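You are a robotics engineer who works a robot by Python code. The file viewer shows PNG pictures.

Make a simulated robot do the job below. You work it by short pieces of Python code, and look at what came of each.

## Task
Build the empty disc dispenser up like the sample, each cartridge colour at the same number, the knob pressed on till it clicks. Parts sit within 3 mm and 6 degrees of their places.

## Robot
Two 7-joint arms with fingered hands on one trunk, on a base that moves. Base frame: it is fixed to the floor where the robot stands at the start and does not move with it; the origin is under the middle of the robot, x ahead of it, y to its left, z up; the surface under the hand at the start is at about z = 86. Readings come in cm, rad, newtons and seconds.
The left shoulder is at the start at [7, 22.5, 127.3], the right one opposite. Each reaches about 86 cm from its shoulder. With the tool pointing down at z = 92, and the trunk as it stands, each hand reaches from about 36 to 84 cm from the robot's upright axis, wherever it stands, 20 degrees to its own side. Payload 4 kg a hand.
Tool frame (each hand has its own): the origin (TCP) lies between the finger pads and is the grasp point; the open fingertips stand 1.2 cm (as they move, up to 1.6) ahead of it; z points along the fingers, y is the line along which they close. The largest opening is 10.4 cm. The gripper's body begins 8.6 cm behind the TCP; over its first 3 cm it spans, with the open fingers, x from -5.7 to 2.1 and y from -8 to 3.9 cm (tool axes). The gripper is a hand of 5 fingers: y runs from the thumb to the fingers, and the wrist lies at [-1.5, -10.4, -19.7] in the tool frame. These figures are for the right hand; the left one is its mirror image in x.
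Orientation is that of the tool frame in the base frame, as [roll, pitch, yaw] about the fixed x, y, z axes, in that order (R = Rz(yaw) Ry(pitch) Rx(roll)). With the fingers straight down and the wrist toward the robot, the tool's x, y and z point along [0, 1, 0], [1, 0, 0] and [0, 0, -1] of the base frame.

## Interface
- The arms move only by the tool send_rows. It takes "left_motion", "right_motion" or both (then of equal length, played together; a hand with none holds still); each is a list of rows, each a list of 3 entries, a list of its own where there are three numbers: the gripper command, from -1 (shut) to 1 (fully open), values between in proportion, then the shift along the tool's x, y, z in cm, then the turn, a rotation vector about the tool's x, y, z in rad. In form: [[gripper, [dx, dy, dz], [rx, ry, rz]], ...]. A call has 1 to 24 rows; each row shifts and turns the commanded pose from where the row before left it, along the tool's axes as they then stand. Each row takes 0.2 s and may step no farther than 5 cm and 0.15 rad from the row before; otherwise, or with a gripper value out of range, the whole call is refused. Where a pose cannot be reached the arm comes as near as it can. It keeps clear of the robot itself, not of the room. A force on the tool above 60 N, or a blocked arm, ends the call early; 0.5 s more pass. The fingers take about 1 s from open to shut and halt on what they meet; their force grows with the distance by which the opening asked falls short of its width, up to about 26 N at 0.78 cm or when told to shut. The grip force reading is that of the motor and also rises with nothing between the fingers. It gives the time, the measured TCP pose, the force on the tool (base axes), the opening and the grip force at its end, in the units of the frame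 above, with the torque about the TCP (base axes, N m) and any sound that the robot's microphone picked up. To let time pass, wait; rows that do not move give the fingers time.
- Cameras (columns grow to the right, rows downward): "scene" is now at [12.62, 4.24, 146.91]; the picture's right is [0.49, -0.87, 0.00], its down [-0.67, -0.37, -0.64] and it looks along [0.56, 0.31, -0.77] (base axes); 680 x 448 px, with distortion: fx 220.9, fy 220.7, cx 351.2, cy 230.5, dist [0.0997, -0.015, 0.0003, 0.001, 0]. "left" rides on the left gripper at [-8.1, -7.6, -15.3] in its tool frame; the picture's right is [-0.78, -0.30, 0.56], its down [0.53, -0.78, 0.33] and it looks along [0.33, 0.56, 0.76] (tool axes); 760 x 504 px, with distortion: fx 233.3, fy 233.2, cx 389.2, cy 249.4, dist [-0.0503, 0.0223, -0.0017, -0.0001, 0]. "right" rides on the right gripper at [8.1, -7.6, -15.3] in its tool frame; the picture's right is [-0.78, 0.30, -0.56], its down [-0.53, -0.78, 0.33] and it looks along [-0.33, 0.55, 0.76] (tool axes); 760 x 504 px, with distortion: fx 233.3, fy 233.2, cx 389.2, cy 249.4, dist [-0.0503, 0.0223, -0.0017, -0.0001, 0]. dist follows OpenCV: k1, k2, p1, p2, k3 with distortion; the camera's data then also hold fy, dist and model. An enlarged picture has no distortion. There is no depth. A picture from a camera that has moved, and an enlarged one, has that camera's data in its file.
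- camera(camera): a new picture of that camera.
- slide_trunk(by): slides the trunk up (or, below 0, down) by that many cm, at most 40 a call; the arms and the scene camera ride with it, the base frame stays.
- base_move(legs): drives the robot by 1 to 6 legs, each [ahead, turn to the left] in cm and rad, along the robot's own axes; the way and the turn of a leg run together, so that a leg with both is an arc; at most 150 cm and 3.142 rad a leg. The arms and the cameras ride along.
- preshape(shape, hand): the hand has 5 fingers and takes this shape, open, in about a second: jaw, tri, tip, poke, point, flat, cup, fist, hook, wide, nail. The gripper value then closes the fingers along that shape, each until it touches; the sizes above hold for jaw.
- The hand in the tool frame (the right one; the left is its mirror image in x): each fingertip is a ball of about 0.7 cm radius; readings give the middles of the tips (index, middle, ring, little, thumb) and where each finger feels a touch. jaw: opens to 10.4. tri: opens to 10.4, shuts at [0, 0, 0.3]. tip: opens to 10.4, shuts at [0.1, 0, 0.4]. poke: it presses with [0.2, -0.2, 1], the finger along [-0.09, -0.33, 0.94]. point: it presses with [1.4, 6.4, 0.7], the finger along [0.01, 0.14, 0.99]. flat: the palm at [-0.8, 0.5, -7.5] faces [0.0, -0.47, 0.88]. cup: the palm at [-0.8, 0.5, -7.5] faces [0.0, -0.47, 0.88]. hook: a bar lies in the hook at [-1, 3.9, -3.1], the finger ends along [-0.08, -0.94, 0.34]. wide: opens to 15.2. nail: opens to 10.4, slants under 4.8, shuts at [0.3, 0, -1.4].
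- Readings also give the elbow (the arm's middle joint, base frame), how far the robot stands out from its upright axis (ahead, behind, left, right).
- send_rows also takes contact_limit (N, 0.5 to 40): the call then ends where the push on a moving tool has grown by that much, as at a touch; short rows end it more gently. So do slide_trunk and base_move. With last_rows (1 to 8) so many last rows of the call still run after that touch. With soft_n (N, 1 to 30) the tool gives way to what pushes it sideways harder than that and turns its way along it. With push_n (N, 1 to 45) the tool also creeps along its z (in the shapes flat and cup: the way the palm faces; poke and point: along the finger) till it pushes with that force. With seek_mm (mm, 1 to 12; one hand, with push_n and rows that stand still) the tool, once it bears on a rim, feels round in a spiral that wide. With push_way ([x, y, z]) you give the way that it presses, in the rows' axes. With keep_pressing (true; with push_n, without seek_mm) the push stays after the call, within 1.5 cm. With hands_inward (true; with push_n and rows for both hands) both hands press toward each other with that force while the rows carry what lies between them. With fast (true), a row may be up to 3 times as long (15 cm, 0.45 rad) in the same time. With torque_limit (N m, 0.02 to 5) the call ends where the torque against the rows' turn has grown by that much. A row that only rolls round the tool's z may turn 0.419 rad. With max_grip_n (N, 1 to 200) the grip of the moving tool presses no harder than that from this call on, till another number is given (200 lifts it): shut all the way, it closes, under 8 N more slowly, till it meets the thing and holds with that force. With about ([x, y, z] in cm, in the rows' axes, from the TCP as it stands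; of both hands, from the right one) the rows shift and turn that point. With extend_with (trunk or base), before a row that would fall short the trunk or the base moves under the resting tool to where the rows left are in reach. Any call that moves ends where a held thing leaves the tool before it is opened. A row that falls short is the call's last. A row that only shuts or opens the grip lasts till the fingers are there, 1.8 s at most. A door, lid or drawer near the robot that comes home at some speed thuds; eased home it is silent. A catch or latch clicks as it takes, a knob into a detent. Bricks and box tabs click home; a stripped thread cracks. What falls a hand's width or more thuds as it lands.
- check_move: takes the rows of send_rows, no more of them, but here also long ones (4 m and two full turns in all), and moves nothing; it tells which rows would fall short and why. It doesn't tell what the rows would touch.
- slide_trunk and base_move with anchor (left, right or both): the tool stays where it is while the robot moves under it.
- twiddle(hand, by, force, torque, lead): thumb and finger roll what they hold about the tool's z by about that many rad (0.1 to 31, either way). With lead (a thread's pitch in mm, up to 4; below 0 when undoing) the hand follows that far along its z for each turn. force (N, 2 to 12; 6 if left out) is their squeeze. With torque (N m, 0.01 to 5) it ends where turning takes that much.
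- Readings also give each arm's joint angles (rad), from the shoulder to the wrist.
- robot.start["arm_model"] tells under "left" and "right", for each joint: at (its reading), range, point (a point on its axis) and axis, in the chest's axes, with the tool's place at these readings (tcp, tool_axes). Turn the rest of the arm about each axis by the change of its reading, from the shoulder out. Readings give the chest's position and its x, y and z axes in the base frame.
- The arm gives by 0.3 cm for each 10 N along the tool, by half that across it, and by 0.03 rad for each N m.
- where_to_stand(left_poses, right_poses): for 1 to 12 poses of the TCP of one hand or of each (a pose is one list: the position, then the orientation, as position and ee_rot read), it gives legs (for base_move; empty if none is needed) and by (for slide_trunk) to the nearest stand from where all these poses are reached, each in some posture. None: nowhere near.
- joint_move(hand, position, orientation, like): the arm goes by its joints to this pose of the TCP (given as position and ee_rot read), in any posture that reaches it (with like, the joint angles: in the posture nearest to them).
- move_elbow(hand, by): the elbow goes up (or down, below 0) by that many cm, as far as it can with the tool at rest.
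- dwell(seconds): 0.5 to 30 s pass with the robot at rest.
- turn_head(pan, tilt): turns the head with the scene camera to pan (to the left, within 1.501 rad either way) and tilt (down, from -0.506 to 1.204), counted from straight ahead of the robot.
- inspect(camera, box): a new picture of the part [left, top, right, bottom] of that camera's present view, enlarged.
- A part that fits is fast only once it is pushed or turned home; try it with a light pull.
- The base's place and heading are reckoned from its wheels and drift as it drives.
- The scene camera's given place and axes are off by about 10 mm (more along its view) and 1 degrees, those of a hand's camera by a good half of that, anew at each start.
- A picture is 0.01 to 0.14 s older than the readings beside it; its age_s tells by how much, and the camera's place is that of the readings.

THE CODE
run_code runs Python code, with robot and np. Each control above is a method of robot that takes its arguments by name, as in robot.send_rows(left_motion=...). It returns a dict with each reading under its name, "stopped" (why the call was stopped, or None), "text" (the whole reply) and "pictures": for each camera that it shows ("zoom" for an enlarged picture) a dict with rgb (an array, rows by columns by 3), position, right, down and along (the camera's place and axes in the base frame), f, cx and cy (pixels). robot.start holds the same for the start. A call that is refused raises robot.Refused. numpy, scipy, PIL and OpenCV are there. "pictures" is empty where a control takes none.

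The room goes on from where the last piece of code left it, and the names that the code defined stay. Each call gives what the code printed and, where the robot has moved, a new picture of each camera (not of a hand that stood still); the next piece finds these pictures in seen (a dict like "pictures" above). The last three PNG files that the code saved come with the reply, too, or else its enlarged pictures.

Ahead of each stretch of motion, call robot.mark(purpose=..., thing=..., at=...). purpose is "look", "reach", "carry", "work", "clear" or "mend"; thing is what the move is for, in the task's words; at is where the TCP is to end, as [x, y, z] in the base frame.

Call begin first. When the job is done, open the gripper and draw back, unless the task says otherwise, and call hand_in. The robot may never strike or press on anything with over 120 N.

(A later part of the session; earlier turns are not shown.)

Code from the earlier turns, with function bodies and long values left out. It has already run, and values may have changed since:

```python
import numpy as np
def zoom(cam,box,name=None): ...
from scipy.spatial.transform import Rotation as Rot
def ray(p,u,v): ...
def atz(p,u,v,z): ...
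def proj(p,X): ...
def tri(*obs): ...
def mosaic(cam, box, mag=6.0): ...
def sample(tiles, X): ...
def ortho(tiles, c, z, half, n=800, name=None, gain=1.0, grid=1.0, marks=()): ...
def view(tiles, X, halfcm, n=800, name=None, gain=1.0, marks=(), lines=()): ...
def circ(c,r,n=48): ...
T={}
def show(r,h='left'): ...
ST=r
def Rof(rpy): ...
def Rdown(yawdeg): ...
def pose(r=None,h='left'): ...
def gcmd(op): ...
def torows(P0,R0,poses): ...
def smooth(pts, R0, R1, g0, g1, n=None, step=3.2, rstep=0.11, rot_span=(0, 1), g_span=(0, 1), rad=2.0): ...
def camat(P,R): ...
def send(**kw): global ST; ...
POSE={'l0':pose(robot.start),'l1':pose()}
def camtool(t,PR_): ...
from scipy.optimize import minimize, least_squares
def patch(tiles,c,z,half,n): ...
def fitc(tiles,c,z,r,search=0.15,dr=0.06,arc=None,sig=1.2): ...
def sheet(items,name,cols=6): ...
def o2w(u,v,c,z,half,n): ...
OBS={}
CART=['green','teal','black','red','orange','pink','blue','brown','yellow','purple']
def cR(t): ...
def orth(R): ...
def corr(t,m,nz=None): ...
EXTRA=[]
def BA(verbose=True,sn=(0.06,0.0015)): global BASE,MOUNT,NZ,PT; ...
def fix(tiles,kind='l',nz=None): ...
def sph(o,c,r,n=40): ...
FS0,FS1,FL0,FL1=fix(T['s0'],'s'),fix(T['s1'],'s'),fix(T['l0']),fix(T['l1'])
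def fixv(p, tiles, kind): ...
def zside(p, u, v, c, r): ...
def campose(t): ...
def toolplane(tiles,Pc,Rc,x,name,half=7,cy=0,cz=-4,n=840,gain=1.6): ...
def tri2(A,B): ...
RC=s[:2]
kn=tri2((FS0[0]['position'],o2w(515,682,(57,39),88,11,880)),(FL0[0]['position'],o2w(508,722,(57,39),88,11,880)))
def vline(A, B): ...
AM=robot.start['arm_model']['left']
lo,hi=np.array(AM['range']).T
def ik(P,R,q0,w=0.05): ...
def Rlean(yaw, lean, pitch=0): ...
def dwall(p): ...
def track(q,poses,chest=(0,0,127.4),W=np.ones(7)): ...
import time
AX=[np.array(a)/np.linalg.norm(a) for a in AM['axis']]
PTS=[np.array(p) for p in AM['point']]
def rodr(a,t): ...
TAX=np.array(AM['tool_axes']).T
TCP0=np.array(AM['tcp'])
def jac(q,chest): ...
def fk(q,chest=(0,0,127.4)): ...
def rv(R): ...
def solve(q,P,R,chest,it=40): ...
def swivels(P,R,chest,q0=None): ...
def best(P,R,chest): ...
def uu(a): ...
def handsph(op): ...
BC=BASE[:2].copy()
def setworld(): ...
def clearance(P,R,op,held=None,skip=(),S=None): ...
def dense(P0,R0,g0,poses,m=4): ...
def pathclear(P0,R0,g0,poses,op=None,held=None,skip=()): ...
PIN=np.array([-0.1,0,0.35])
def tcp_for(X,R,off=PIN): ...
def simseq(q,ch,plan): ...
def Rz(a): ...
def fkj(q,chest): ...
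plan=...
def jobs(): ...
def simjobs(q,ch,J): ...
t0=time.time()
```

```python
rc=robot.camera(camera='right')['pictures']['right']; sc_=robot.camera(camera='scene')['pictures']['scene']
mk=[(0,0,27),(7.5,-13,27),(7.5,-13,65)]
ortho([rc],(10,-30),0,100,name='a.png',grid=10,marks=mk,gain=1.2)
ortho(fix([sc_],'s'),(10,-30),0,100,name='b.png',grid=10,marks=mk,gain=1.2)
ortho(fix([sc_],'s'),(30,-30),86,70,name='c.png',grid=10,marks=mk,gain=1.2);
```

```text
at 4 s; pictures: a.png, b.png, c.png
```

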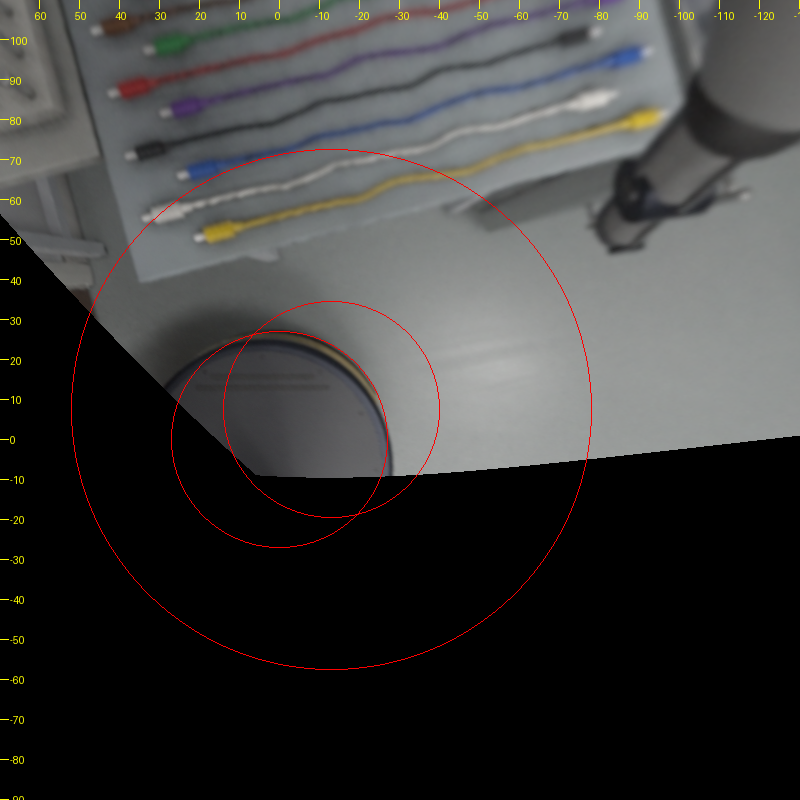

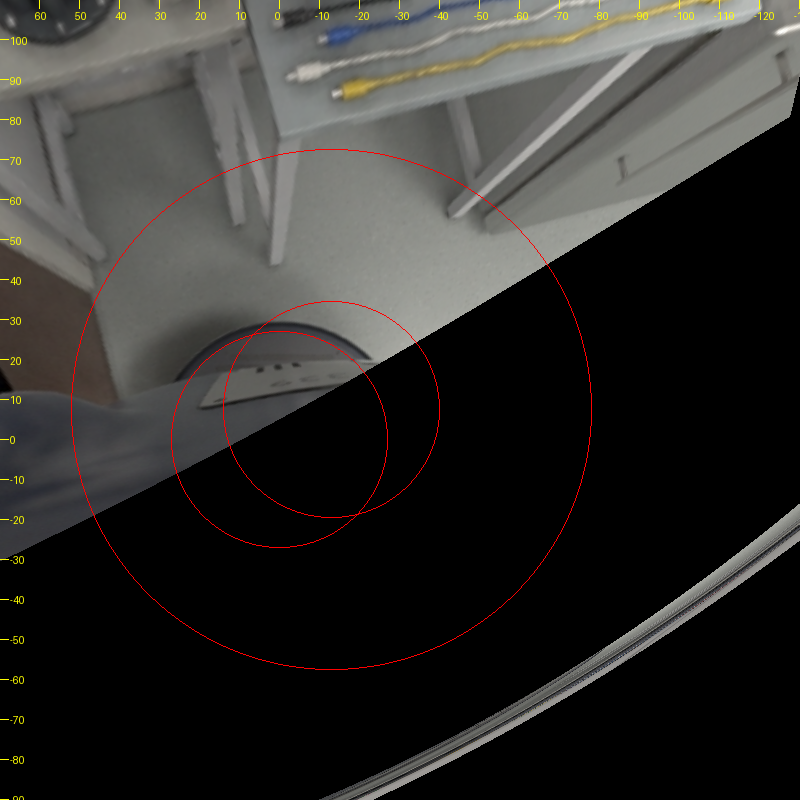

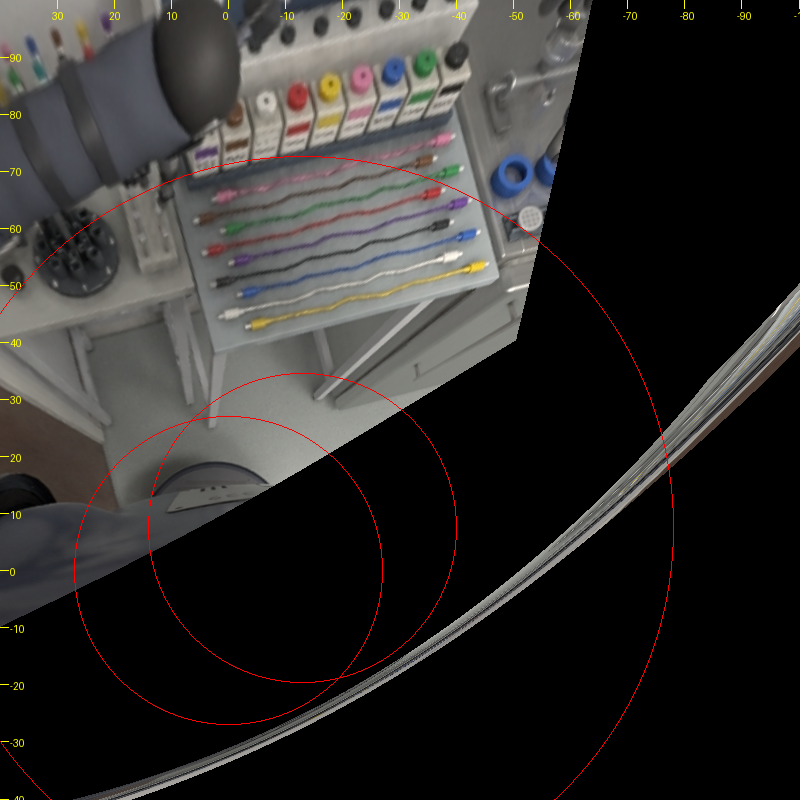

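```python
def basepath(legs,h):
    x=y=a=0; out=[]
    for d,t in legs:
        n=int(max(abs(d)/2,abs(t)/0.08))+1
        for i in range(n):
            x+=d/n*np.cos(a+t/n/2); y+=d/n*np.sin(a+t/n/2); a+=t/n; out.append((x,y,127.4+h,a))
    return out
P,R,_=fk(ST['left_joint angles'])
for legs,h in [([(0,-1.05),(15,0),(0,0.84)],5),([(0,-0.8),(9,-0.45),(6,0.3),(0,0.75)],5)]:
    q=np.array(ST['left_joint angles'])
    for hh in np.linspace(0,h,4): q=track(q,[(P,R,0)],(0,0,127.4+hh,0))[0][0]
    bp=basepath(legs,h); print(legs,np.round(bp[-1],2))
    for i,ch in enumerate(bp):
        q,e=track(q,[(P,R,0)],ch)[0]; el=fk(q,ch)[2][3]
        if i%3==0 or i==len(bp)-1: print('  ',np.round(ch,2),q,el,round(dwall(el),1),round(e,2))
```

```text
[(0, -1.05), (15, 0), (0, 0.84)] [  7.46 -13.01 132.4   -0.21]
   [  0.     0.   132.4   -0.08] [ 1.01  0.49 -1.28  1.79  0.48 -1.95  1.91] [ 35.31  33.91 117.  ] 12.6 0.0
   [  0.    0.  132.4  -0.3] [ 0.91  0.8  -1.19  1.99  0.54 -1.98  2.03] [ 38.66  34.98 117.98] 12.4 0.0
   [  0.     0.   132.4   -0.52] [ 0.75  1.13 -1.1   2.17  0.63 -1.93  2.2 ] [ 41.73  35.49 121.68] 12.7 0.01
   [  0.     0.   132.4   -0.75] [ 0.58  1.52 -1.09  2.31  0.75 -1.73  2.42] [ 44.81  33.92 130.03] 15.0 0.0
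   [  0.     0.   132.4   -0.97] [ 0.47  1.89 -1.27  2.4   0.77 -1.4   2.66] [ 47.04  27.57 140.36] 21.7 0.01
   [  1.87  -3.25 132.4   -1.05] [ 0.42  2.07 -1.49  2.47  0.62 -1.2   2.81] [ 48.05  21.63 145.27] 27.7 0.0
   [  4.66  -8.13 132.4   -1.05] [ 0.39  2.16 -1.7   2.51  0.38 -1.09  2.93] [ 49.16  16.96 147.64] 32.5 0.0
   [  7.46 -13.01 132.4   -1.05] [ 0.5   2.24 -2.    2.5   0.14 -1.01  2.98] [ 49.05  14.06 148.73] 35.3 0.0
   [  7.46 -13.01 132.4   -0.82] [ 0.51  2.06 -1.61  2.5   0.42 -1.18  2.68] [ 45.98  22.68 144.47] 26.2 0.85
   [  7.46 -13.01 132.4   -0.59] [ 0.59  1.78 -1.34  2.49  0.56 -1.47  2.44] [ 42.11  30.2  136.71] 17.9 0.0
   [  7.46 -13.01 132.4   -0.36] [ 0.69  1.4  -1.2   2.39  0.58 -1.71  2.18] [ 38.3   33.83 127.27] 13.4 0.0
   [  7.46 -13.01 132.4   -0.21] [ 0.78  1.16 -1.19  2.29  0.54 -1.81  2.03] [ 35.94  34.05 122.3 ] 12.6 0.01
[(0, -0.8), (9, -0.45), (6, 0.3), (0, 0.75)] [  7.35 -12.96 132.4   -0.2 ]
   [  0.     0.   132.4   -0.07] [ 1.01  0.49 -1.28  1.79  0.48 -1.94  1.91] [ 35.28  33.9  117.  ] 12.6 0.0
   [  0.     0.   132.4   -0.29] [ 0.91  0.79 -1.19  1.99  0.54 -1.98  2.03] [ 38.53  34.95 117.9 ] 12.4 0.0
   [  0.     0.   132.4   -0.51] [ 0.77  1.11 -1.1   2.16  0.63 -1.94  2.18] [ 41.52  35.49 121.28] 12.7 0.0
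   [  0.     0.   132.4   -0.73] [ 0.6   1.48 -1.08  2.3   0.74 -1.76  2.4 ] [ 44.51  34.27 128.98] 14.6 0.0
   [  1.92  -2.3  132.4   -0.95] [ 0.45  1.93 -1.32  2.45  0.7  -1.38  2.7 ] [ 47.81  26.54 141.36] 22.9 0.0
   [  4.11  -6.22 132.4   -1.18] [ 0.51  2.22 -1.91  2.49  0.35 -1.05  2.96] [ 49.08  15.48 148.24] 33.9 0.0
   [  5.79 -10.4  132.4   -1.1 ] [ 0.6   2.26 -2.    2.49  0.26 -1.03  2.89] [ 47.4   16.12 148.13] 32.9 0.0
   [  7.35 -12.96 132.4   -0.88] [ 0.6   2.12 -1.76  2.51  0.37 -1.16  2.69] [ 45.55  21.8  145.13] 26.9 0.6
   [  7.35 -12.96 132.4   -0.65] [ 0.67  1.86 -1.48  2.51  0.53 -1.42  2.47] [ 42.45  29.09 138.3 ] 19.1 0.0
   [  7.35 -12.96 132.4   -0.43] [ 0.76  1.51 -1.32  2.42  0.59 -1.65  2.25] [ 39.37  33.25 129.84] 14.3 0.01
   [  7.35 -12.96 132.4   -0.2 ] [ 0.87  1.15 -1.29  2.28  0.56 -1.8   2.06] [ 36.25  34.07 123.04] 12.7 0.0
at 4 s; pictures: none, as the robot has not moved
```

```python
robot.mark(purpose='look',thing='room at the right of the robot',at=ST['left_position'])
r=robot.turn_head(pan=-1.45,tilt=0.75); ST=r
print(r['pictures'].keys())
```

```text
dict_keys([])
at 7 s; pictures: scene
```

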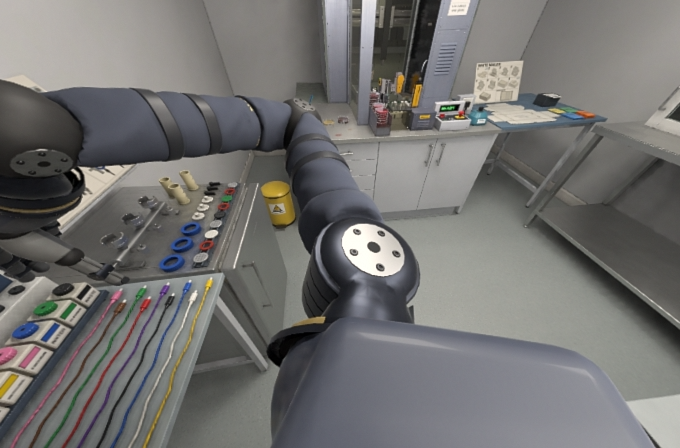

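```python
f=fix([seen['scene']],'s')[0]
for n_,u,v in [('light corner',628,404),('light',679,400),('light',660,447),('steel leg',527,223),('steel shelf',679,330),('cab',465,213),('counter foot',283,345)]:
    print(n_,atz(f,u,v,0),atz(f,u,v,86))
zoom('scene',[520,300,680,448],'a.png');
```

```text
light corner [-131.3   -54.09    0.  ] [-51.1  -27.67  86.  ]
light [-157.11  -59.87    0.  ] [-61.89 -30.09  86.  ]
light [-133.05  -39.09    0.  ] [-51.83 -21.41  86.  ]
steel leg [-146.78 -193.94    0.  ] [-57.57 -86.11  86.  ]
steel shelf [-188.98  -99.61    0.  ] [-75.2 -46.7  86. ]
cab [ -93.58 -202.99    0.  ] [-35.34 -89.9   86.  ]
counter foot [ 51.07 -56.1    0.  ] [ 25.11 -28.51  86.  ]
at 7 s; pictures: a.png
```

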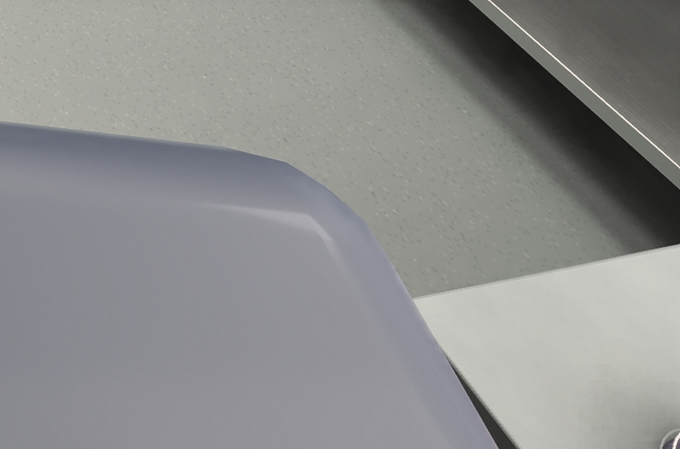

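```python
robot.mark(purpose='reach',thing='pin',at=[57.9,11.4,97])
r=robot.slide_trunk(by=5); show(r)
r=robot.base_move(legs=[[0,-1.05],[15,0],[0,0.84]]); show(r); print(r['robot x, y, heading'],r['stopped'])
r=robot.turn_head(pan=0.85,tilt=0.87); ST=r; print(r['text'])
```

```text
t 7.7 stop None pos [54.48, 11.18, 104.36] rot [3.14, 0.002, 2.355] F [-0.1, -0.8, 0.0] Tq [-0.01, 0.03, 0.03] open 2.55 ff 0.0
t 14.0 stop None pos [63.25, -12.93, 104.54] rot [3.139, -0.002, 2.154] F [0.1, -1.2, 0.2] Tq [0.03, -0.01, -0.03] open 2.55 ff 0.0
[7.7, -12.64, -0.211] None
time_s: 16.5
left_position: [63.28, -12.88, 104.53]
left_ee_rot: [3.141, -0.002, 2.154]
left_wrist_force: [0.2, -0.8, -0.7]
left_wrist_torque: [0.01, 0.0, 0.01]
left_opening: 2.55
left_finger_force: 0.0
left_shape: tip
left_fingertips: [[0.01, 1.93, 0.44], [0.92, -0.43, -4.71], [2.57, -0.72, -5.46], [3.65, -0.79, -6.22], [0.03, -2.1, 0.33]]
left_joint angles: [1.115, 0.396, -1.265, 1.77, 0.55, -2.014, 1.859]
left_elbow: [48.86, 12.56, 119.31]
right_position: [47.63, -45.78, 124.18]
right_ee_rot: [-3.141, -0.001, 1.365]
right_wrist_force: [-0.1, -0.1, -0.1]
right_wrist_torque: [0.03, -0.02, -0.01]
right_opening: 10.35
right_finger_force: 0.0
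right_shape: jaw
right_fingertips: [[0.63, 5.85, 0.32], [-1.14, 5.85, 0.39], [-2.81, 5.91, 0.04], [-4.27, 5.7, -1.79], [0.01, -5.83, 0.16]]
right_joint angles: [1.847, 1.169, -1.445, 2.255, -1.817, 1.496, -2.054]
right_elbow: [17.74, -67.82, 136.4]
trunk travel left (down, up): [-81.8, 12.2]
robot x, y, heading: [7.7, -12.64, -0.211]
stands out: [58.7, 27.0, 40.2, 58.8]
chest position: [7.6, -12.72, 132.38]
chest axes: [[0.9789, -0.2045, -0.0002], [0.2045, 0.9789, 0.0001], [0.0001, -0.0001, 1.0]]
head pan, tilt: [0.85, 0.871]
at 17 s; pictures: scene, right, left
```

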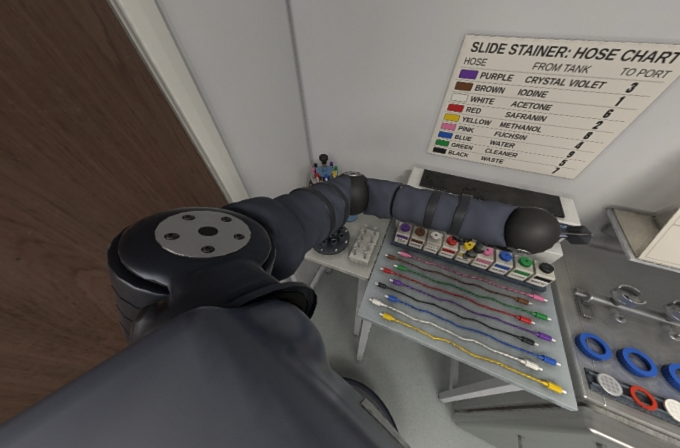

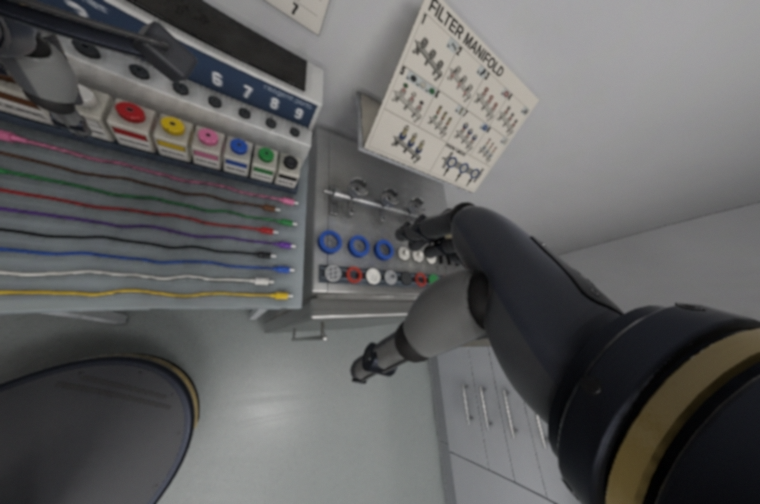

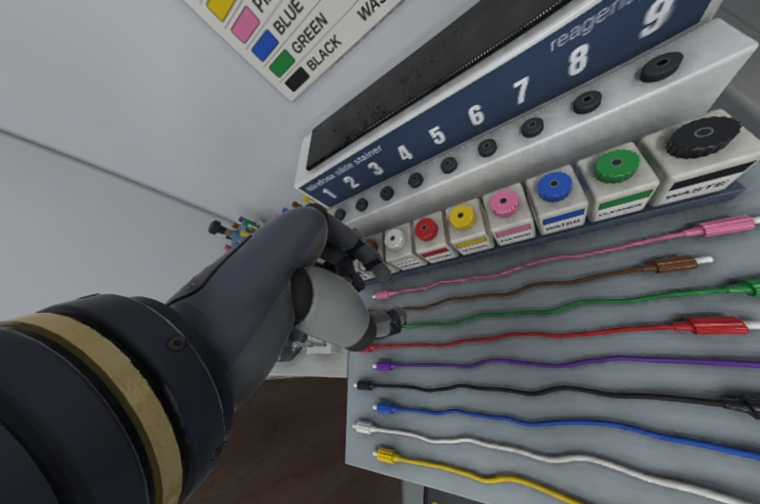

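```python
T['s2']=mosaic('scene',[290,145,400,275])
F=fix(T['s2'],'s')
ortho(F,(57,18),92.5,11,name='a.png',gain=1.3,n=880,marks=[(*PT[f][:2],0.5) for f in PT if f[0]=='p' and f[1] in 'LR'])
def chest(r=None):
    r=r or ST; c=r['chest position']; a=r['chest axes'][0]; return (c[0],c[1],c[2]-0.06,np.arctan2(a[1],a[0]))
CH=chest(); q=np.array(ST['left_joint angles']); print(fk(q,CH)[0],ST['left_position'])
plan=[('pR2',8,40,0),('pL2',4,30,-18),('pL1',7,10,0),('pR1',3,0,-18),('pL3',6,-10,0),('pR3',2,-30,-20),('pL4',5,-45,0),('pR4',1,-55,-20)]
tg=np.r_[PT['pR2'][:2],96.5]
sw=swivels(tg,Rdown(40),CH,np.array([0.1,0.0,0.1,2.1,-0.5,-1.8,0.6])); sw=[s for s in sw if s[1][3][2]<115]; sw.sort(key=lambda t:t[1][3][1])
for qq,p in sw[:10:2]:
    r_=simjobs(qq,CH,jobs()[:9]); print(p[3],qq,'wall',r_[:,0].round(),'axis',r_[:,1].round(),r_[:,3].round(1))
qq=min(sw,key=lambda t:abs(t[1][3][1]-4))[0]
for t in np.linspace(0,1,9):
    P,R,p=fk(q+t*(qq-q),CH); print(round(t,2),P,Rot.from_matrix(R).as_euler('xyz'),p[3],clearance(P,R,2.6))
```

```text
[ 63.17 -12.93 104.46] [63.28, -12.88, 104.53]
[ 23.19  -3.22 101.46] [ 0.14 -0.33  0.37  2.15 -0.62 -1.51  0.28] wall [37. 37. 31. 31. 28. 25. 22. 20. 22.] axis [17. 20. 18. 19. 27. 27. 31. 33. 22.] [0.1 0.2 0.2 0.1 0.2 0.3 0.1 0.2 0.2]
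[ 22.84   0.35 100.36] [ 0.1  -0.22  0.28  2.15 -0.56 -1.58  0.38] wall [34. 33. 28. 27. 24. 22. 18. 17. 18.] axis [19. 23. 20. 23. 29. 30. 33. 36. 23.] [0.2 0.3 0.2 0.1 0.3 0.3 0.2 0.3 0.3]
[22.73  4.06 99.7 ] [ 0.07 -0.1   0.21  2.15 -0.5  -1.64  0.49] wall [31. 30. 24. 24. 21. 18. 15. 13. 15.] axis [21. 26. 24. 27. 32. 33. 37. 39. 25.] [0.2 0.2 0.2 0.1 0.3 0.3 0.3 0.4 0.2]
[22.88  7.8  99.49] [ 0.05  0.01  0.13  2.15 -0.43 -1.7   0.6 ] wall [27. 26. 21. 20. 17. 14. 12. 10. 11.] axis [24. 29. 27. 31. 35. 37. 40. 42. 28.] [0.2 0.1 0.2 0.1 0.3 0.3 0.3 0.4 0.2]
[23.26 11.48 99.74] [ 0.04  0.13  0.06  2.15 -0.35 -1.74  0.72] wall [24. 22. 17. 16. 14. 10.  8.  6.  7.] axis [28. 33. 31. 35. 38. 40. 44. 46. 33.] [0.1 0.1 0.2 0.1 0.3 0.3 0.3 0.4 0.1]
0.0 [ 63.17 -12.93 104.46] [ 3.14 -0.    2.16] [ 48.94  12.83 119.16] (10.44, 'bottle2', 0)
0.12 [ 62.46 -16.82 105.64] [-3.09  0.1   2.02] [ 47.31  11.3  115.56] (12.21, 'stainer2', 4)
0.25 [ 62.47 -18.79 107.11] [-3.08  0.21  1.93] [ 45.13   9.91 112.14] (13.22, 'stainer2', 4)
0.38 [ 63.23 -18.62 108.23] [-3.09  0.3   1.89] [ 42.41   8.67 108.97] (12.87, 'stainer2', 4)
0.5 [ 64.4  -16.21 108.4 ] [-3.12  0.35  1.9 ] [ 39.2    7.56 106.14] (11.14, 'stainer2', 4)
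0.62 [ 65.33 -11.64 107.19] [-3.14  0.35  1.96] [ 35.56   6.57 103.73] (9.04, 'stainer2', 4)
0.75 [ 65.15  -5.17 104.49] [3.13 0.3  2.05] [ 31.55   5.67 101.81] (6.74, 'stainer1', 4)
0.88 [ 62.93   2.73 100.66] [3.13 0.18 2.16] [ 27.25   4.84 100.45] (4.68, 'bottle0', 0)
1.0 [57.94 11.41 96.5 ] [-3.14 -0.    2.27] [22.73  4.06 99.7 ] (3.18, 'pR3', 0)
at 17 s; pictures: a.png
```

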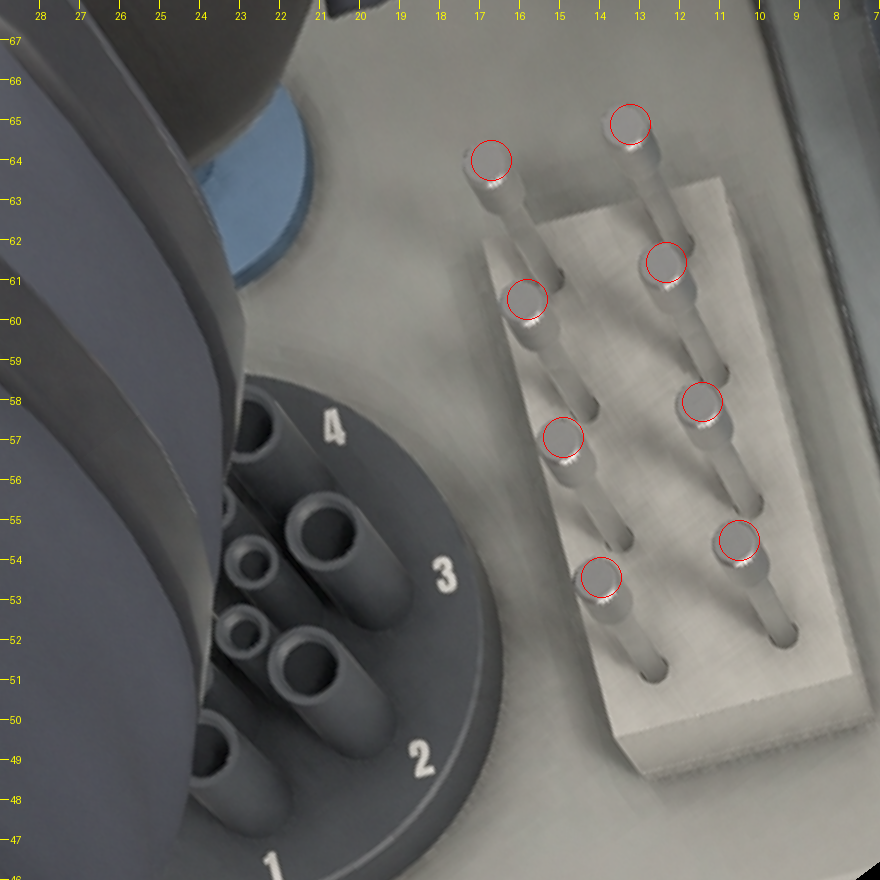

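```python
def rpy(R): return [float(x) for x in Rot.from_matrix(R).as_euler('xyz')]
R=Rdown(40); tg=tcp_for(np.r_[PT['pR2'][:2],98],R)
sw=swivels(tg,R,CH,np.array([0.1,0.0,0.1,2.1,-0.5,-1.8,0.6])); sw=[s for s in sw if s[1][3][2]<115]
qq,p=min(sw,key=lambda t:abs(t[1][3][1]-6)); print(qq,p[3])
robot.mark(purpose='reach',thing='pin',at=tcp_for(np.r_[PT['pR2'][:2],92.1],R).tolist())
r=robot.joint_move(hand='left',position=tg.tolist(),orientation=rpy(R),like=qq.tolist()); ST=r; show(r); print(tg,r['left_joint angles'],r['left_elbow'],r['chest position'])
```

```text
[ 0.1  -0.04  0.17  2.18 -0.47 -1.73  0.52] [23.88  5.88 99.68]
t 19.5 stop None pos [57.91, 11.4, 98.26] rot [3.14, -0.001, 2.27] F [0.2, -0.5, 0.1] Tq [0.04, -0.02, 0.01] open 2.55 ff 0.1
[57.87 11.48 98.35] [0.096, -0.038, 0.169, 2.18, -0.473, -1.728, 0.518] [23.77, 5.89, 99.95] [7.58, -12.72, 132.35]
at 20 s; pictures: scene, left
```

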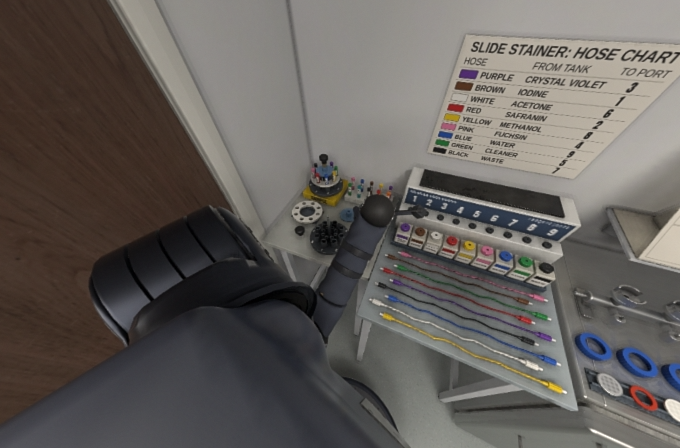

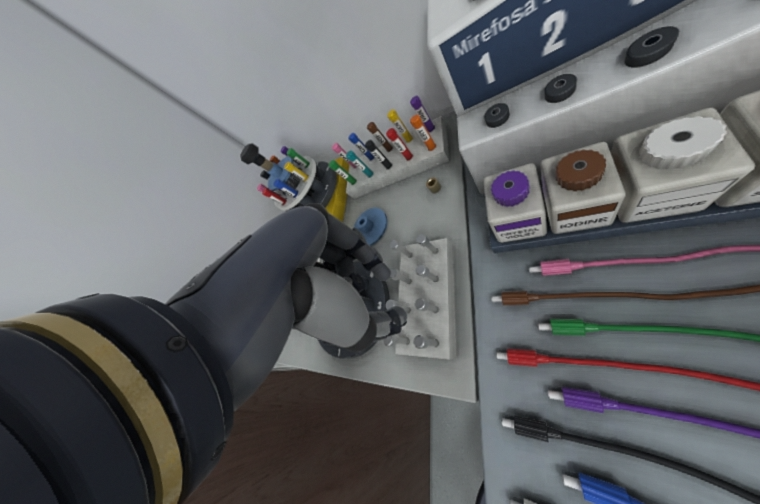

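```python
T['l2']=mosaic('left',[230,90,470,375]); T['s3']=mosaic('scene',[285,145,400,265])
POSE['l2']=pose()
print(campose(T['l2'][0])[0],ST['left_position'],fk(np.array(ST['left_joint angles']),chest())[0])
RAD={'p':0.46,'o':1.02,'i':0.70}
def frad(f):
    if f in CART: return 0.69
    if f=='hub': return 0.54
    if f=='brass': return 0.86
    return RAD[f[0]]
def rawpoint(t_raw,t_fix,X):
    d=cR(t_fix).T@(X-t_fix['position']); return t_raw['position']+orth(cR(t_raw))@d
def auto(v,feats,search=0.2,F=None):
    F=F or fix(T[v],v[0]); items=[]
    for f in feats:
        X,r,I=fitc(F,PT[f],PT[f][2],frad(f),search=search,dr=0.0); OBS[v,f]=rawpoint(T[v][0],F[0],X); items.append((f'{v} {f} {X[0]-PT[f][0]:.2f} {X[1]-PT[f][1]:.2f}',I))
    return items
it=auto('l2',['pR1','pR2','pR3','pR4','pL4','pL3','pL1','brass','hub']+CART)
it+=auto('s3',['o1','o2','o3','o4','o6','o7','o8','i1','i2','i3','i7','i8','green','pink','blue','hub'])
it+=auto('s2',['pR1','pR2','pR3','pR4','pL1','pL2','pL3'])
sheet(it,'a.png',cols=7)
F=fix(T['s3'],'s')
view(F,(74.5,44.3,94),10,name='b.png',gain=1.3);
```

```text
[57.92 11.48 98.23] [57.91, 11.4, 98.26] [57.87 11.5  98.3 ]
at 20 s; pictures: a.png, b.png
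```

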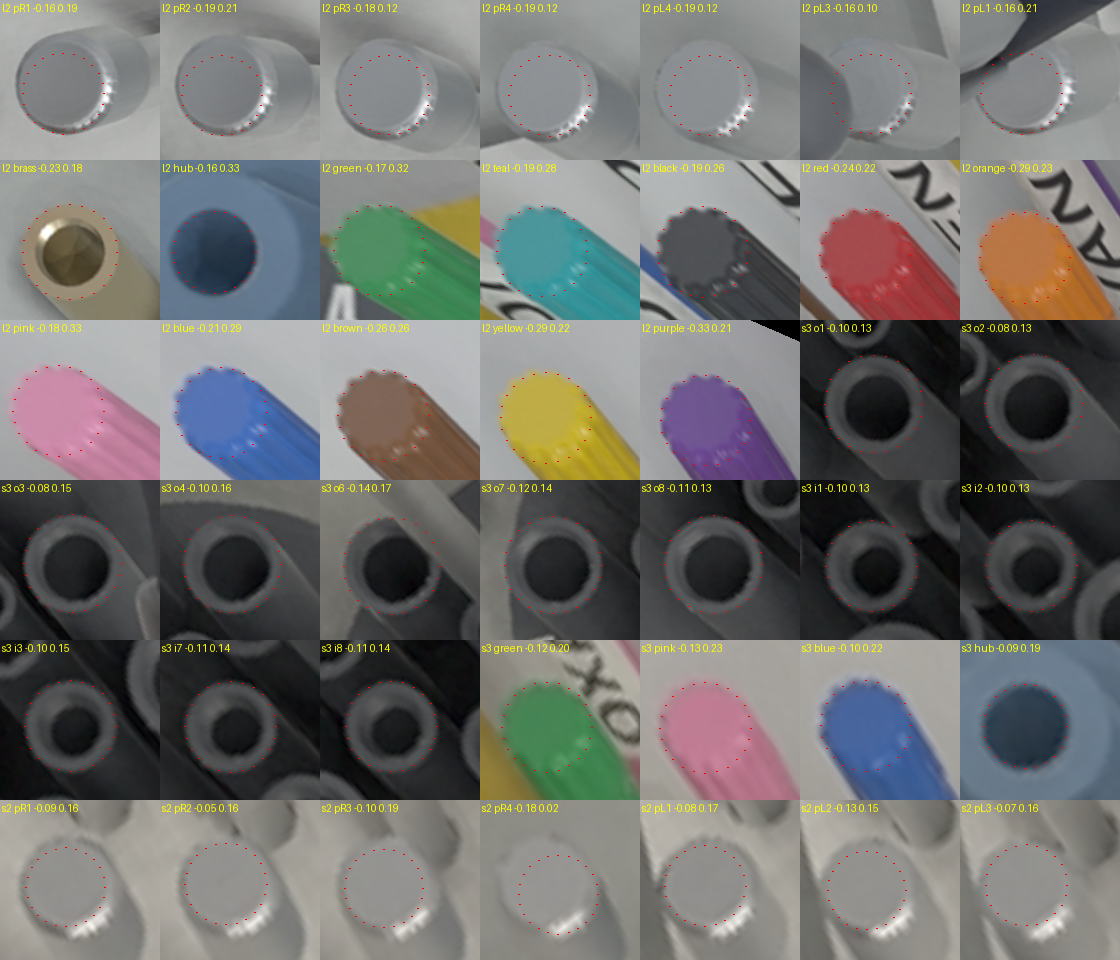

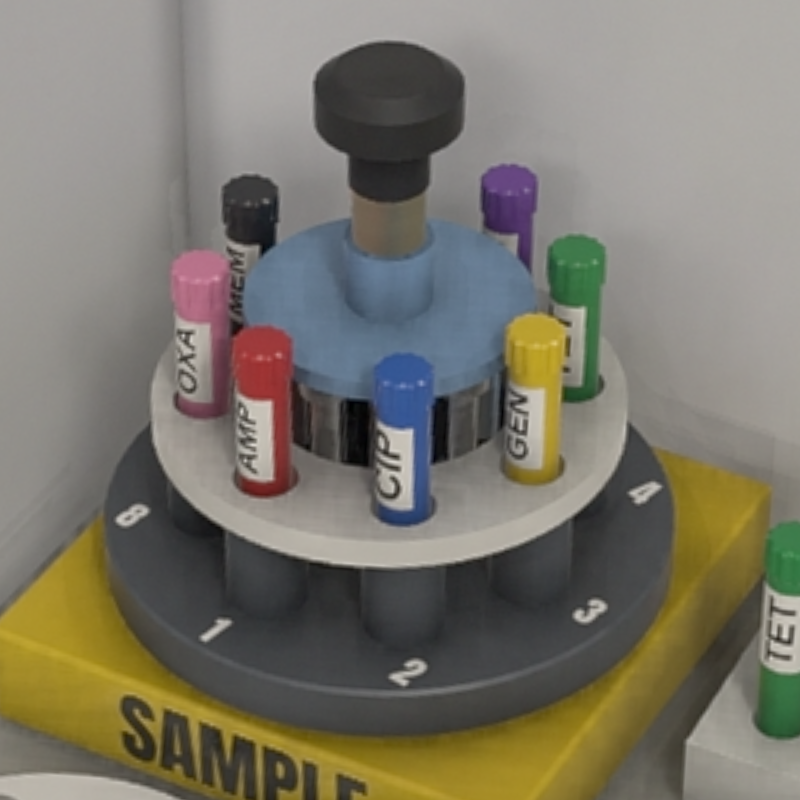

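```python
for k in [('l2',f) for f in ['pR3','pR4','pL4','pL3','pL1']]+[('s2',f) for f in ['pR1','pR2','pR3','pR4','pL1','pL2','pL3']]: OBS.pop(k,None)
OLD={'l0','l1','s0','s1'}
def BA(verbose=True,sn=(0.06,0.0015)):
    global MOUNT,PT,NZ,BASE,DR
    views=sorted({v for v,f in OBS}); lv=[v for v in views if v[0]=='l']
    isb=lambda f:(f[0] in 'oi' and f[1:].isdigit()) or f=='shaft'
    feats=sorted({f for v,f in OBS if not isb(f)})
    feats=[f for f in feats if sum((v,f) in OBS for v in views)>=2 or f in CART or f[0]=='p']
    ob=[]
    for (v,f),X in OBS.items():
        if f in feats or isb(f):
            t=T[v][0]; d=orth(cR(t)).T@(X-t['position']); ob.append((v,f,d/np.linalg.norm(d)))
    x0=list(MOUNT['l'])+list(MOUNT['s'])+[0]*(6*len(lv))+list(BASE)
    for f in feats: x0+=list(PT[f]) if f in PT else list([X for (v,g),X in OBS.items() if g==f][0])
    x0+=[0]*6
    def unpack(x):
        M={'l':x[:6],'s':x[6:12]}; N={v:x[12+6*i:18+6*i] for i,v in enumerate(lv)}; k=12+6*len(lv); b=x[k:k+8]
        P={f:x[k+8+3*i:k+11+3*i] for i,f in enumerate(feats)}
        for j in range(8):
            a=b[3]+j*np.pi/4; u=np.array([np.cos(a),np.sin(a)])
            P[f'o{j+1}']=np.r_[b[:2]+b[4]*u,b[2]]; P[f'i{j+1}']=np.r_[b[:2]+b[5]*u,b[6]]
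        P['shaft']=np.r_[b[:2],b[7]]
        return M,N,b,P,x[-6:]
    def res(x,det=False):
        M,N,b,P,dr=unpack(x); C={v:corr(T[v][0],M[v[0]],N.get(v)) for v in views}; r=[];D=[]
        Rd=Rot.from_rotvec(dr[3:]).as_matrix(); c0=np.array([0,0,100])
        for v in OLD: C[v]=(Rd@(C[v][0]-c0)+c0+dr[:3],Rd@C[v][1])
        for v,f,d in ob:
            p,R=C[v]; e=np.cross(R@d,P[f]-p); r+=list(e/(0.03 if v[0]=='l' else 0.04)); D.append((v,f,np.linalg.norm(e)))
        if det: return D
        r+=list(M['l'][:3]/0.4)+list(M['l'][3:]/0.007)+list(M['s'][:3]/0.8)+list(M['s'][3:]/0.012)+list(dr/[0.5,0.5,0.02,0.0003,0.0003,0.01])
        for v in lv: r+=list(N[v][:3]/sn[0])+list(N[v][3:]/sn[1])
        for grp in [[f for f in P if f[0]=='p' and f[1] in 'LR'],[f for f in P if f in CART],[f for f in P if f[0]=='k' and f[1] in 'FN'],[f for f in P if f[0]=='n' and f[1:].isdigit()]]:
            zs=np.array([P[f][2] for f in grp]); r+=list((zs-zs.mean())/0.02)
        r+=[(b[4]-4.6)/0.005]
        for fn in EXTRA: r+=list(fn(M,N,b,P,C))
        return np.array(r)
    s=least_squares(res,np.array(x0,float),loss='soft_l1',f_scale=2,x_scale='jac')
    MOUNT,NZ,BASE,PT,DR=unpack(s.x)
    if verbose:
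        cov=np.linalg.inv(s.jac.T@s.jac); sd=np.sqrt(np.diag(cov)); k=12+6*len(lv)
        print('cost',s.cost,'n',len(ob)); print('left',MOUNT['l'][:3],MOUNT['l'][3:]*1000,'sd',sd[:3],sd[3:6]*1000); print('scene',MOUNT['s'][:3],MOUNT['s'][3:]*1000,'drift',DR[:3],DR[3:]*1000)
        for v in lv: print(v,NZ[v][:3],NZ[v][3:]*1000)
        print('base',BASE,np.degrees(BASE[3]),'sd',sd[k:k+8])
        print('worst',sorted([(round(float(e),2),v,f) for v,f,e in res(s.x,True)])[::-1][:8])
def colour(F,X):
    return sample(F,np.array(X)+np.c_[np.random.uniform(-.2,.2,(30,2)),np.zeros(30)]).mean(0).round()
s6=np.r_[np.array([74.52,44.3])+4.6*uu(47.5),98.21]
print('sample 6',colour(FL1,s6+[0.2,-0.2,0]),'orange',colour(FL1,PT['orange']),'brown',colour(FL1,PT['brown']),'red',colour(FL1,PT['red']))
# fingertips seen at the start tie the cameras to the hand
tips0=[POSE['l0'][0]+POSE['l0'][1]@np.array(t) for t in robot.start['left_fingertips']]
TIE=[]
for v,F,pts in [('l0',FL0,{0:(604,276),1:(549,239),2:(498,190)}),('s0',FS0,{0:(513,258),1:(437,247),3:(295,129)})]:
    p=view(F,POSE['l0'][0],8)
    for i,(a,b) in pts.items():
        o,d=ray(p,a,b); TIE.append((v,tips0[i],cR(F[0]).T@d))
def tie(M,N,b,P,C):
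    r=[]
    for v,X,d in TIE:
        p,R=corr(T[v][0],M[v[0]]); r+=list(np.cross(R@d,X-p)/0.15)
    return r
EXTRA[:]=[tie]
PT0=dict(PT); BA()
for f in ['pR1','pR2','pL4','purple','green','hub','brass','i8']: print(f,PT[f],PT[f]-PT0[f])
```

```text
sample 6 [135.  83.  61.] orange [168.  89.  41.] brown [84. 61. 49.] red [139.  46.  48.]
cost 16.468480662811892 n 130
left [ 0.15 -0.04 -0.14] [ 2.99 -3.51 -2.16] sd [0.09 0.09 0.16] [3.21 2.58 4.01]
scene [-0.42  0.65 -0.34] [-13.79  20.51  -3.51] drift [-0.06  0.03 -0.  ] [0.05 0.03 2.28]
l0 [ 0.01  0.02 -0.07] [ 1.11  0.4  -0.4 ]
l1 [-0.03 -0.01  0.04] [1.34 0.13 0.36]
l2 [ 0.03 -0.01  0.03] [-1.77 -1.18  0.17]
base [54.74 26.35 90.32  3.4   4.6   2.4  89.93 98.42] 194.8032336583836 sd [0.13 0.15 0.13 0.01 0.   0.01 0.13 0.13]
worst [(0.04, 's0', 'kFL'), (0.04, 'l2', 'hub'), (0.03, 's3', 'o6'), (0.03, 's1', 'yellow'), (0.03, 's0', 'shaft'), (0.03, 's0', 'kNR'), (0.03, 's0', 'brass'), (0.03, 'l2', 'purple')]
pR1 [54.35 10.62 92.4 ] [-0.13  0.13 -0.1 ]
pR2 [57.81 11.54 92.4 ] [-0.13  0.14 -0.1 ]
pL4 [63.85 16.86 92.4 ] [-0.12  0.16 -0.1 ]
purple [85.23 19.34 94.05] [-0.12  0.19 -0.09]
green [76.8  33.51 94.05] [-0.13  0.2  -0.09]
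hub [68.59 27.97 88.24] [-0.13  0.18 -0.09]
brass [75.48 17.15 87.55] [-0.04  0.18 -0.21]
i8 [52.67 27.56 89.93] [-0.16  0.16 -0.1 ]
at 20 s; pictures: none, as the robot has not moved
```

```python
SH=PT['i8']-PT0['i8']; BC=BASE[:2].copy(); RC=RC+[-0.16,0.18]; kn=kn+[-0.17,0.16,-0.1]
setworld()
def now():
    t=robot.camera(camera='left')['pictures']['left']; Pc,Rc=campose(t); Pm,Rm=pose()
    return 0.6*Pc+0.4*Pm, orth(0.6*Rc+0.4*Rm)
def armcheck(poses):
    ch=chest(); o=track(ST['left_joint angles'],poses,ch); el=np.array([fk(x,ch)[2][3] for x,e in o])
    return dict(wall=round(float(dwall(el.T).min()),1),axis=round(float(np.hypot(el[:,0]-ch[0],el[:,1]-ch[1]).min()),1),err=round(float(max(e for x,e in o)),2),lim=round(float(min(np.minimum(x-lo,hi-x).min() for x,e in o)),2))
def run(poses,P0,R0,**kw):
    r=send(left_motion=torows(P0,R0,poses),**kw); print('   elbow',r['left_elbow'],'wall',round(dwall(r['left_elbow']),1)); return r
P,R=now(); Rn=Rdown(40); G=tcp_for(np.r_[PT['pR2'][:2],92.0],Rn); g=gcmd(2.6)
ps=smooth([P,np.r_[G[:2],95],G],R,Rn,g,g,n=5)
print(P,G,pathclear(P,R,g,ps),armcheck(ps))
r=run(ps,P,R)
def snap(name,X=None,half=4,cam='left',mag=6.0):
    t=robot.camera(camera=cam)['pictures'][cam]
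    if X is None: X=pose()[0]
    X=np.array(X); u=proj(t,X)[0]; D=np.linalg.norm(X-t['position']); w=half/D*t['f']*1.5
    W,H=(680,448) if cam=='scene' else (760,504)
    T[name]=mosaic(cam,[max(0,u[0]-w),max(0,u[1]-w),min(W,u[0]+w),min(H,u[1]+w)],mag); POSE[name]=pose()
    return fix(T[name],cam[0])
F=snap('lg',G-[0,0,1.5],5); P,R=now(); o=F[0]['position']; tips=[P+R@np.array(t) for t in ST['left_fingertips']]
print(P,ST['left_fingertips'])
view(F,G-[0,0,1.5],4,name='a.png',gain=1.3,marks=[P+R@PIN],lines=[sph(o,tips[0],0.7),sph(o,tips[4],0.7),circ(PT['pR2'],0.46),circ(PT['pR1'],0.46),circ(PT['pR3'],0.46)]);
```

```text
[57.92 11.45 98.24] [57.75 11.62 92.35] (0.44, 'pR3', 2, (np.float64(57.7), np.float64(11.6), np.float64(92.4))) {'wall': 35.6, 'axis': 22.9, 'err': 0.0, 'lim': 0.31}
t 20.8 stop None pos [57.84, 11.63, 92.42] rot [-3.136, 0.003, 2.271] F [-1.0, 0.3, -0.8] Tq [-0.05, -0.02, 0.04] open 2.55 ff 0.1
   elbow [20.77, 13.39, 99.79] wall 28.7
[57.8  11.6  92.37] [[0.01, 1.93, 0.44], [0.92, -0.43, -4.71], [2.57, -0.72, -5.46], [3.65, -0.79, -6.22], [0.03, -2.1, 0.33]]
at 21 s; pictures: scene, left, a.png
```

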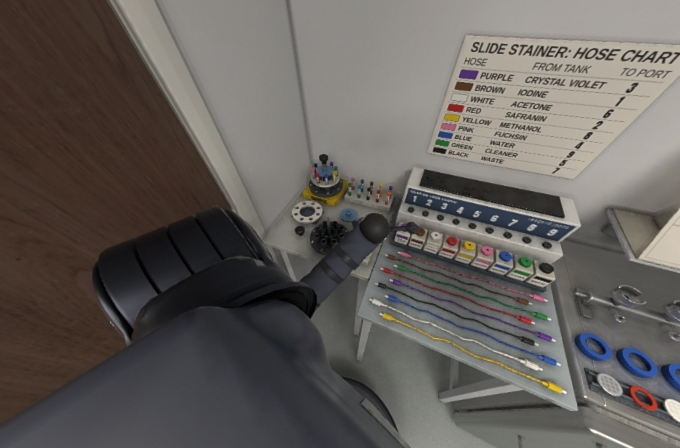

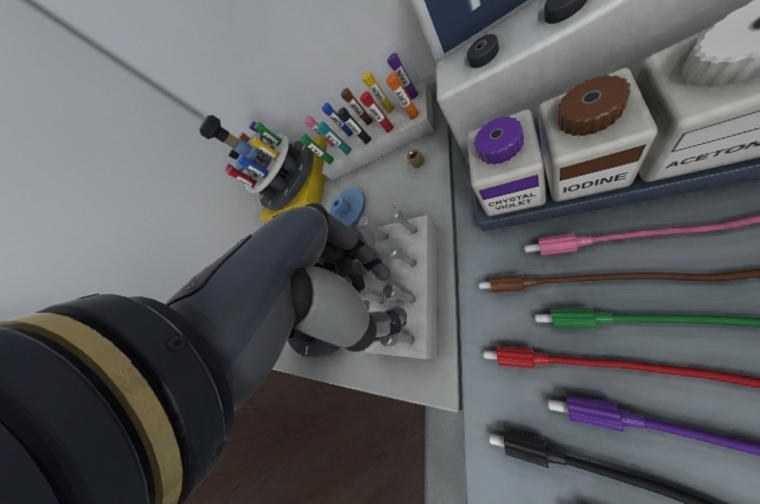

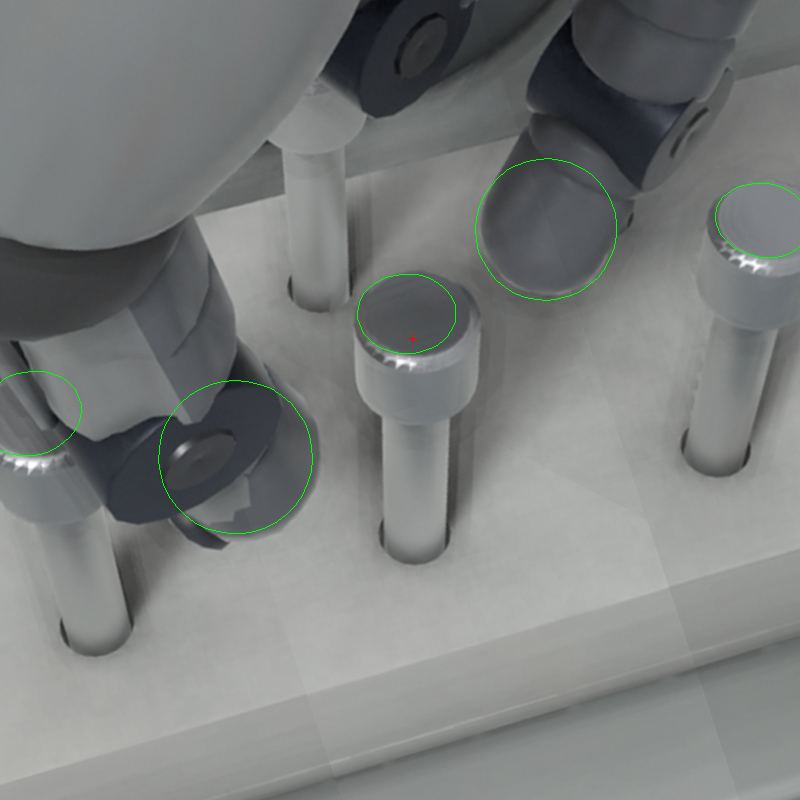

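```python
r=send(left_motion=[[gcmd(1.9),[-0.02,0.12,0],[0,0,0]],[-1,[0,0,0],[0,0,0]]],max_grip_n=10)
print(r['left_fingertips'],r['left_elbow'])
F=snap('lg',G-[0,0,1.5],5); P,R=now(); o=F[0]['position']; tips=[P+R@np.array(t) for t in ST['left_fingertips']]
GR=(P,R); print(P,rpy(R))
view(F,G-[0,0,1.5],4,name='a.png',gain=1.3,marks=[P+R@PIN],lines=[sph(o,tips[0],0.7),sph(o,tips[4],0.7),circ(PT['pR2'],0.46),circ(PT['pR1'],0.46),circ(PT['pR3'],0.46)]);
```

```text
t 22.7 stop None pos [57.92, 11.64, 92.47] rot [-3.135, 0.003, 2.27] F [0.1, -0.2, 0.5] Tq [0.04, -0.02, 0.01] open 0.76 ff 9.7
  > left_touch: [[-0.13, 0.59, 0.44], -, -, -, [-0.03, -0.52, 0.21]]
[[-0.13, 1.1, 0.45], [0.82, -0.3, -5.27], [2.5, -0.63, -6.1], [3.57, -0.7, -6.77], [0.02, -1.06, 0.27]] [21.61, 14.55, 99.97]
[57.95 11.61 92.41] [-3.1363700822496225, 0.003625491293367311, 2.2695844249394233]
at 23 s; pictures: scene, left, a.png
```

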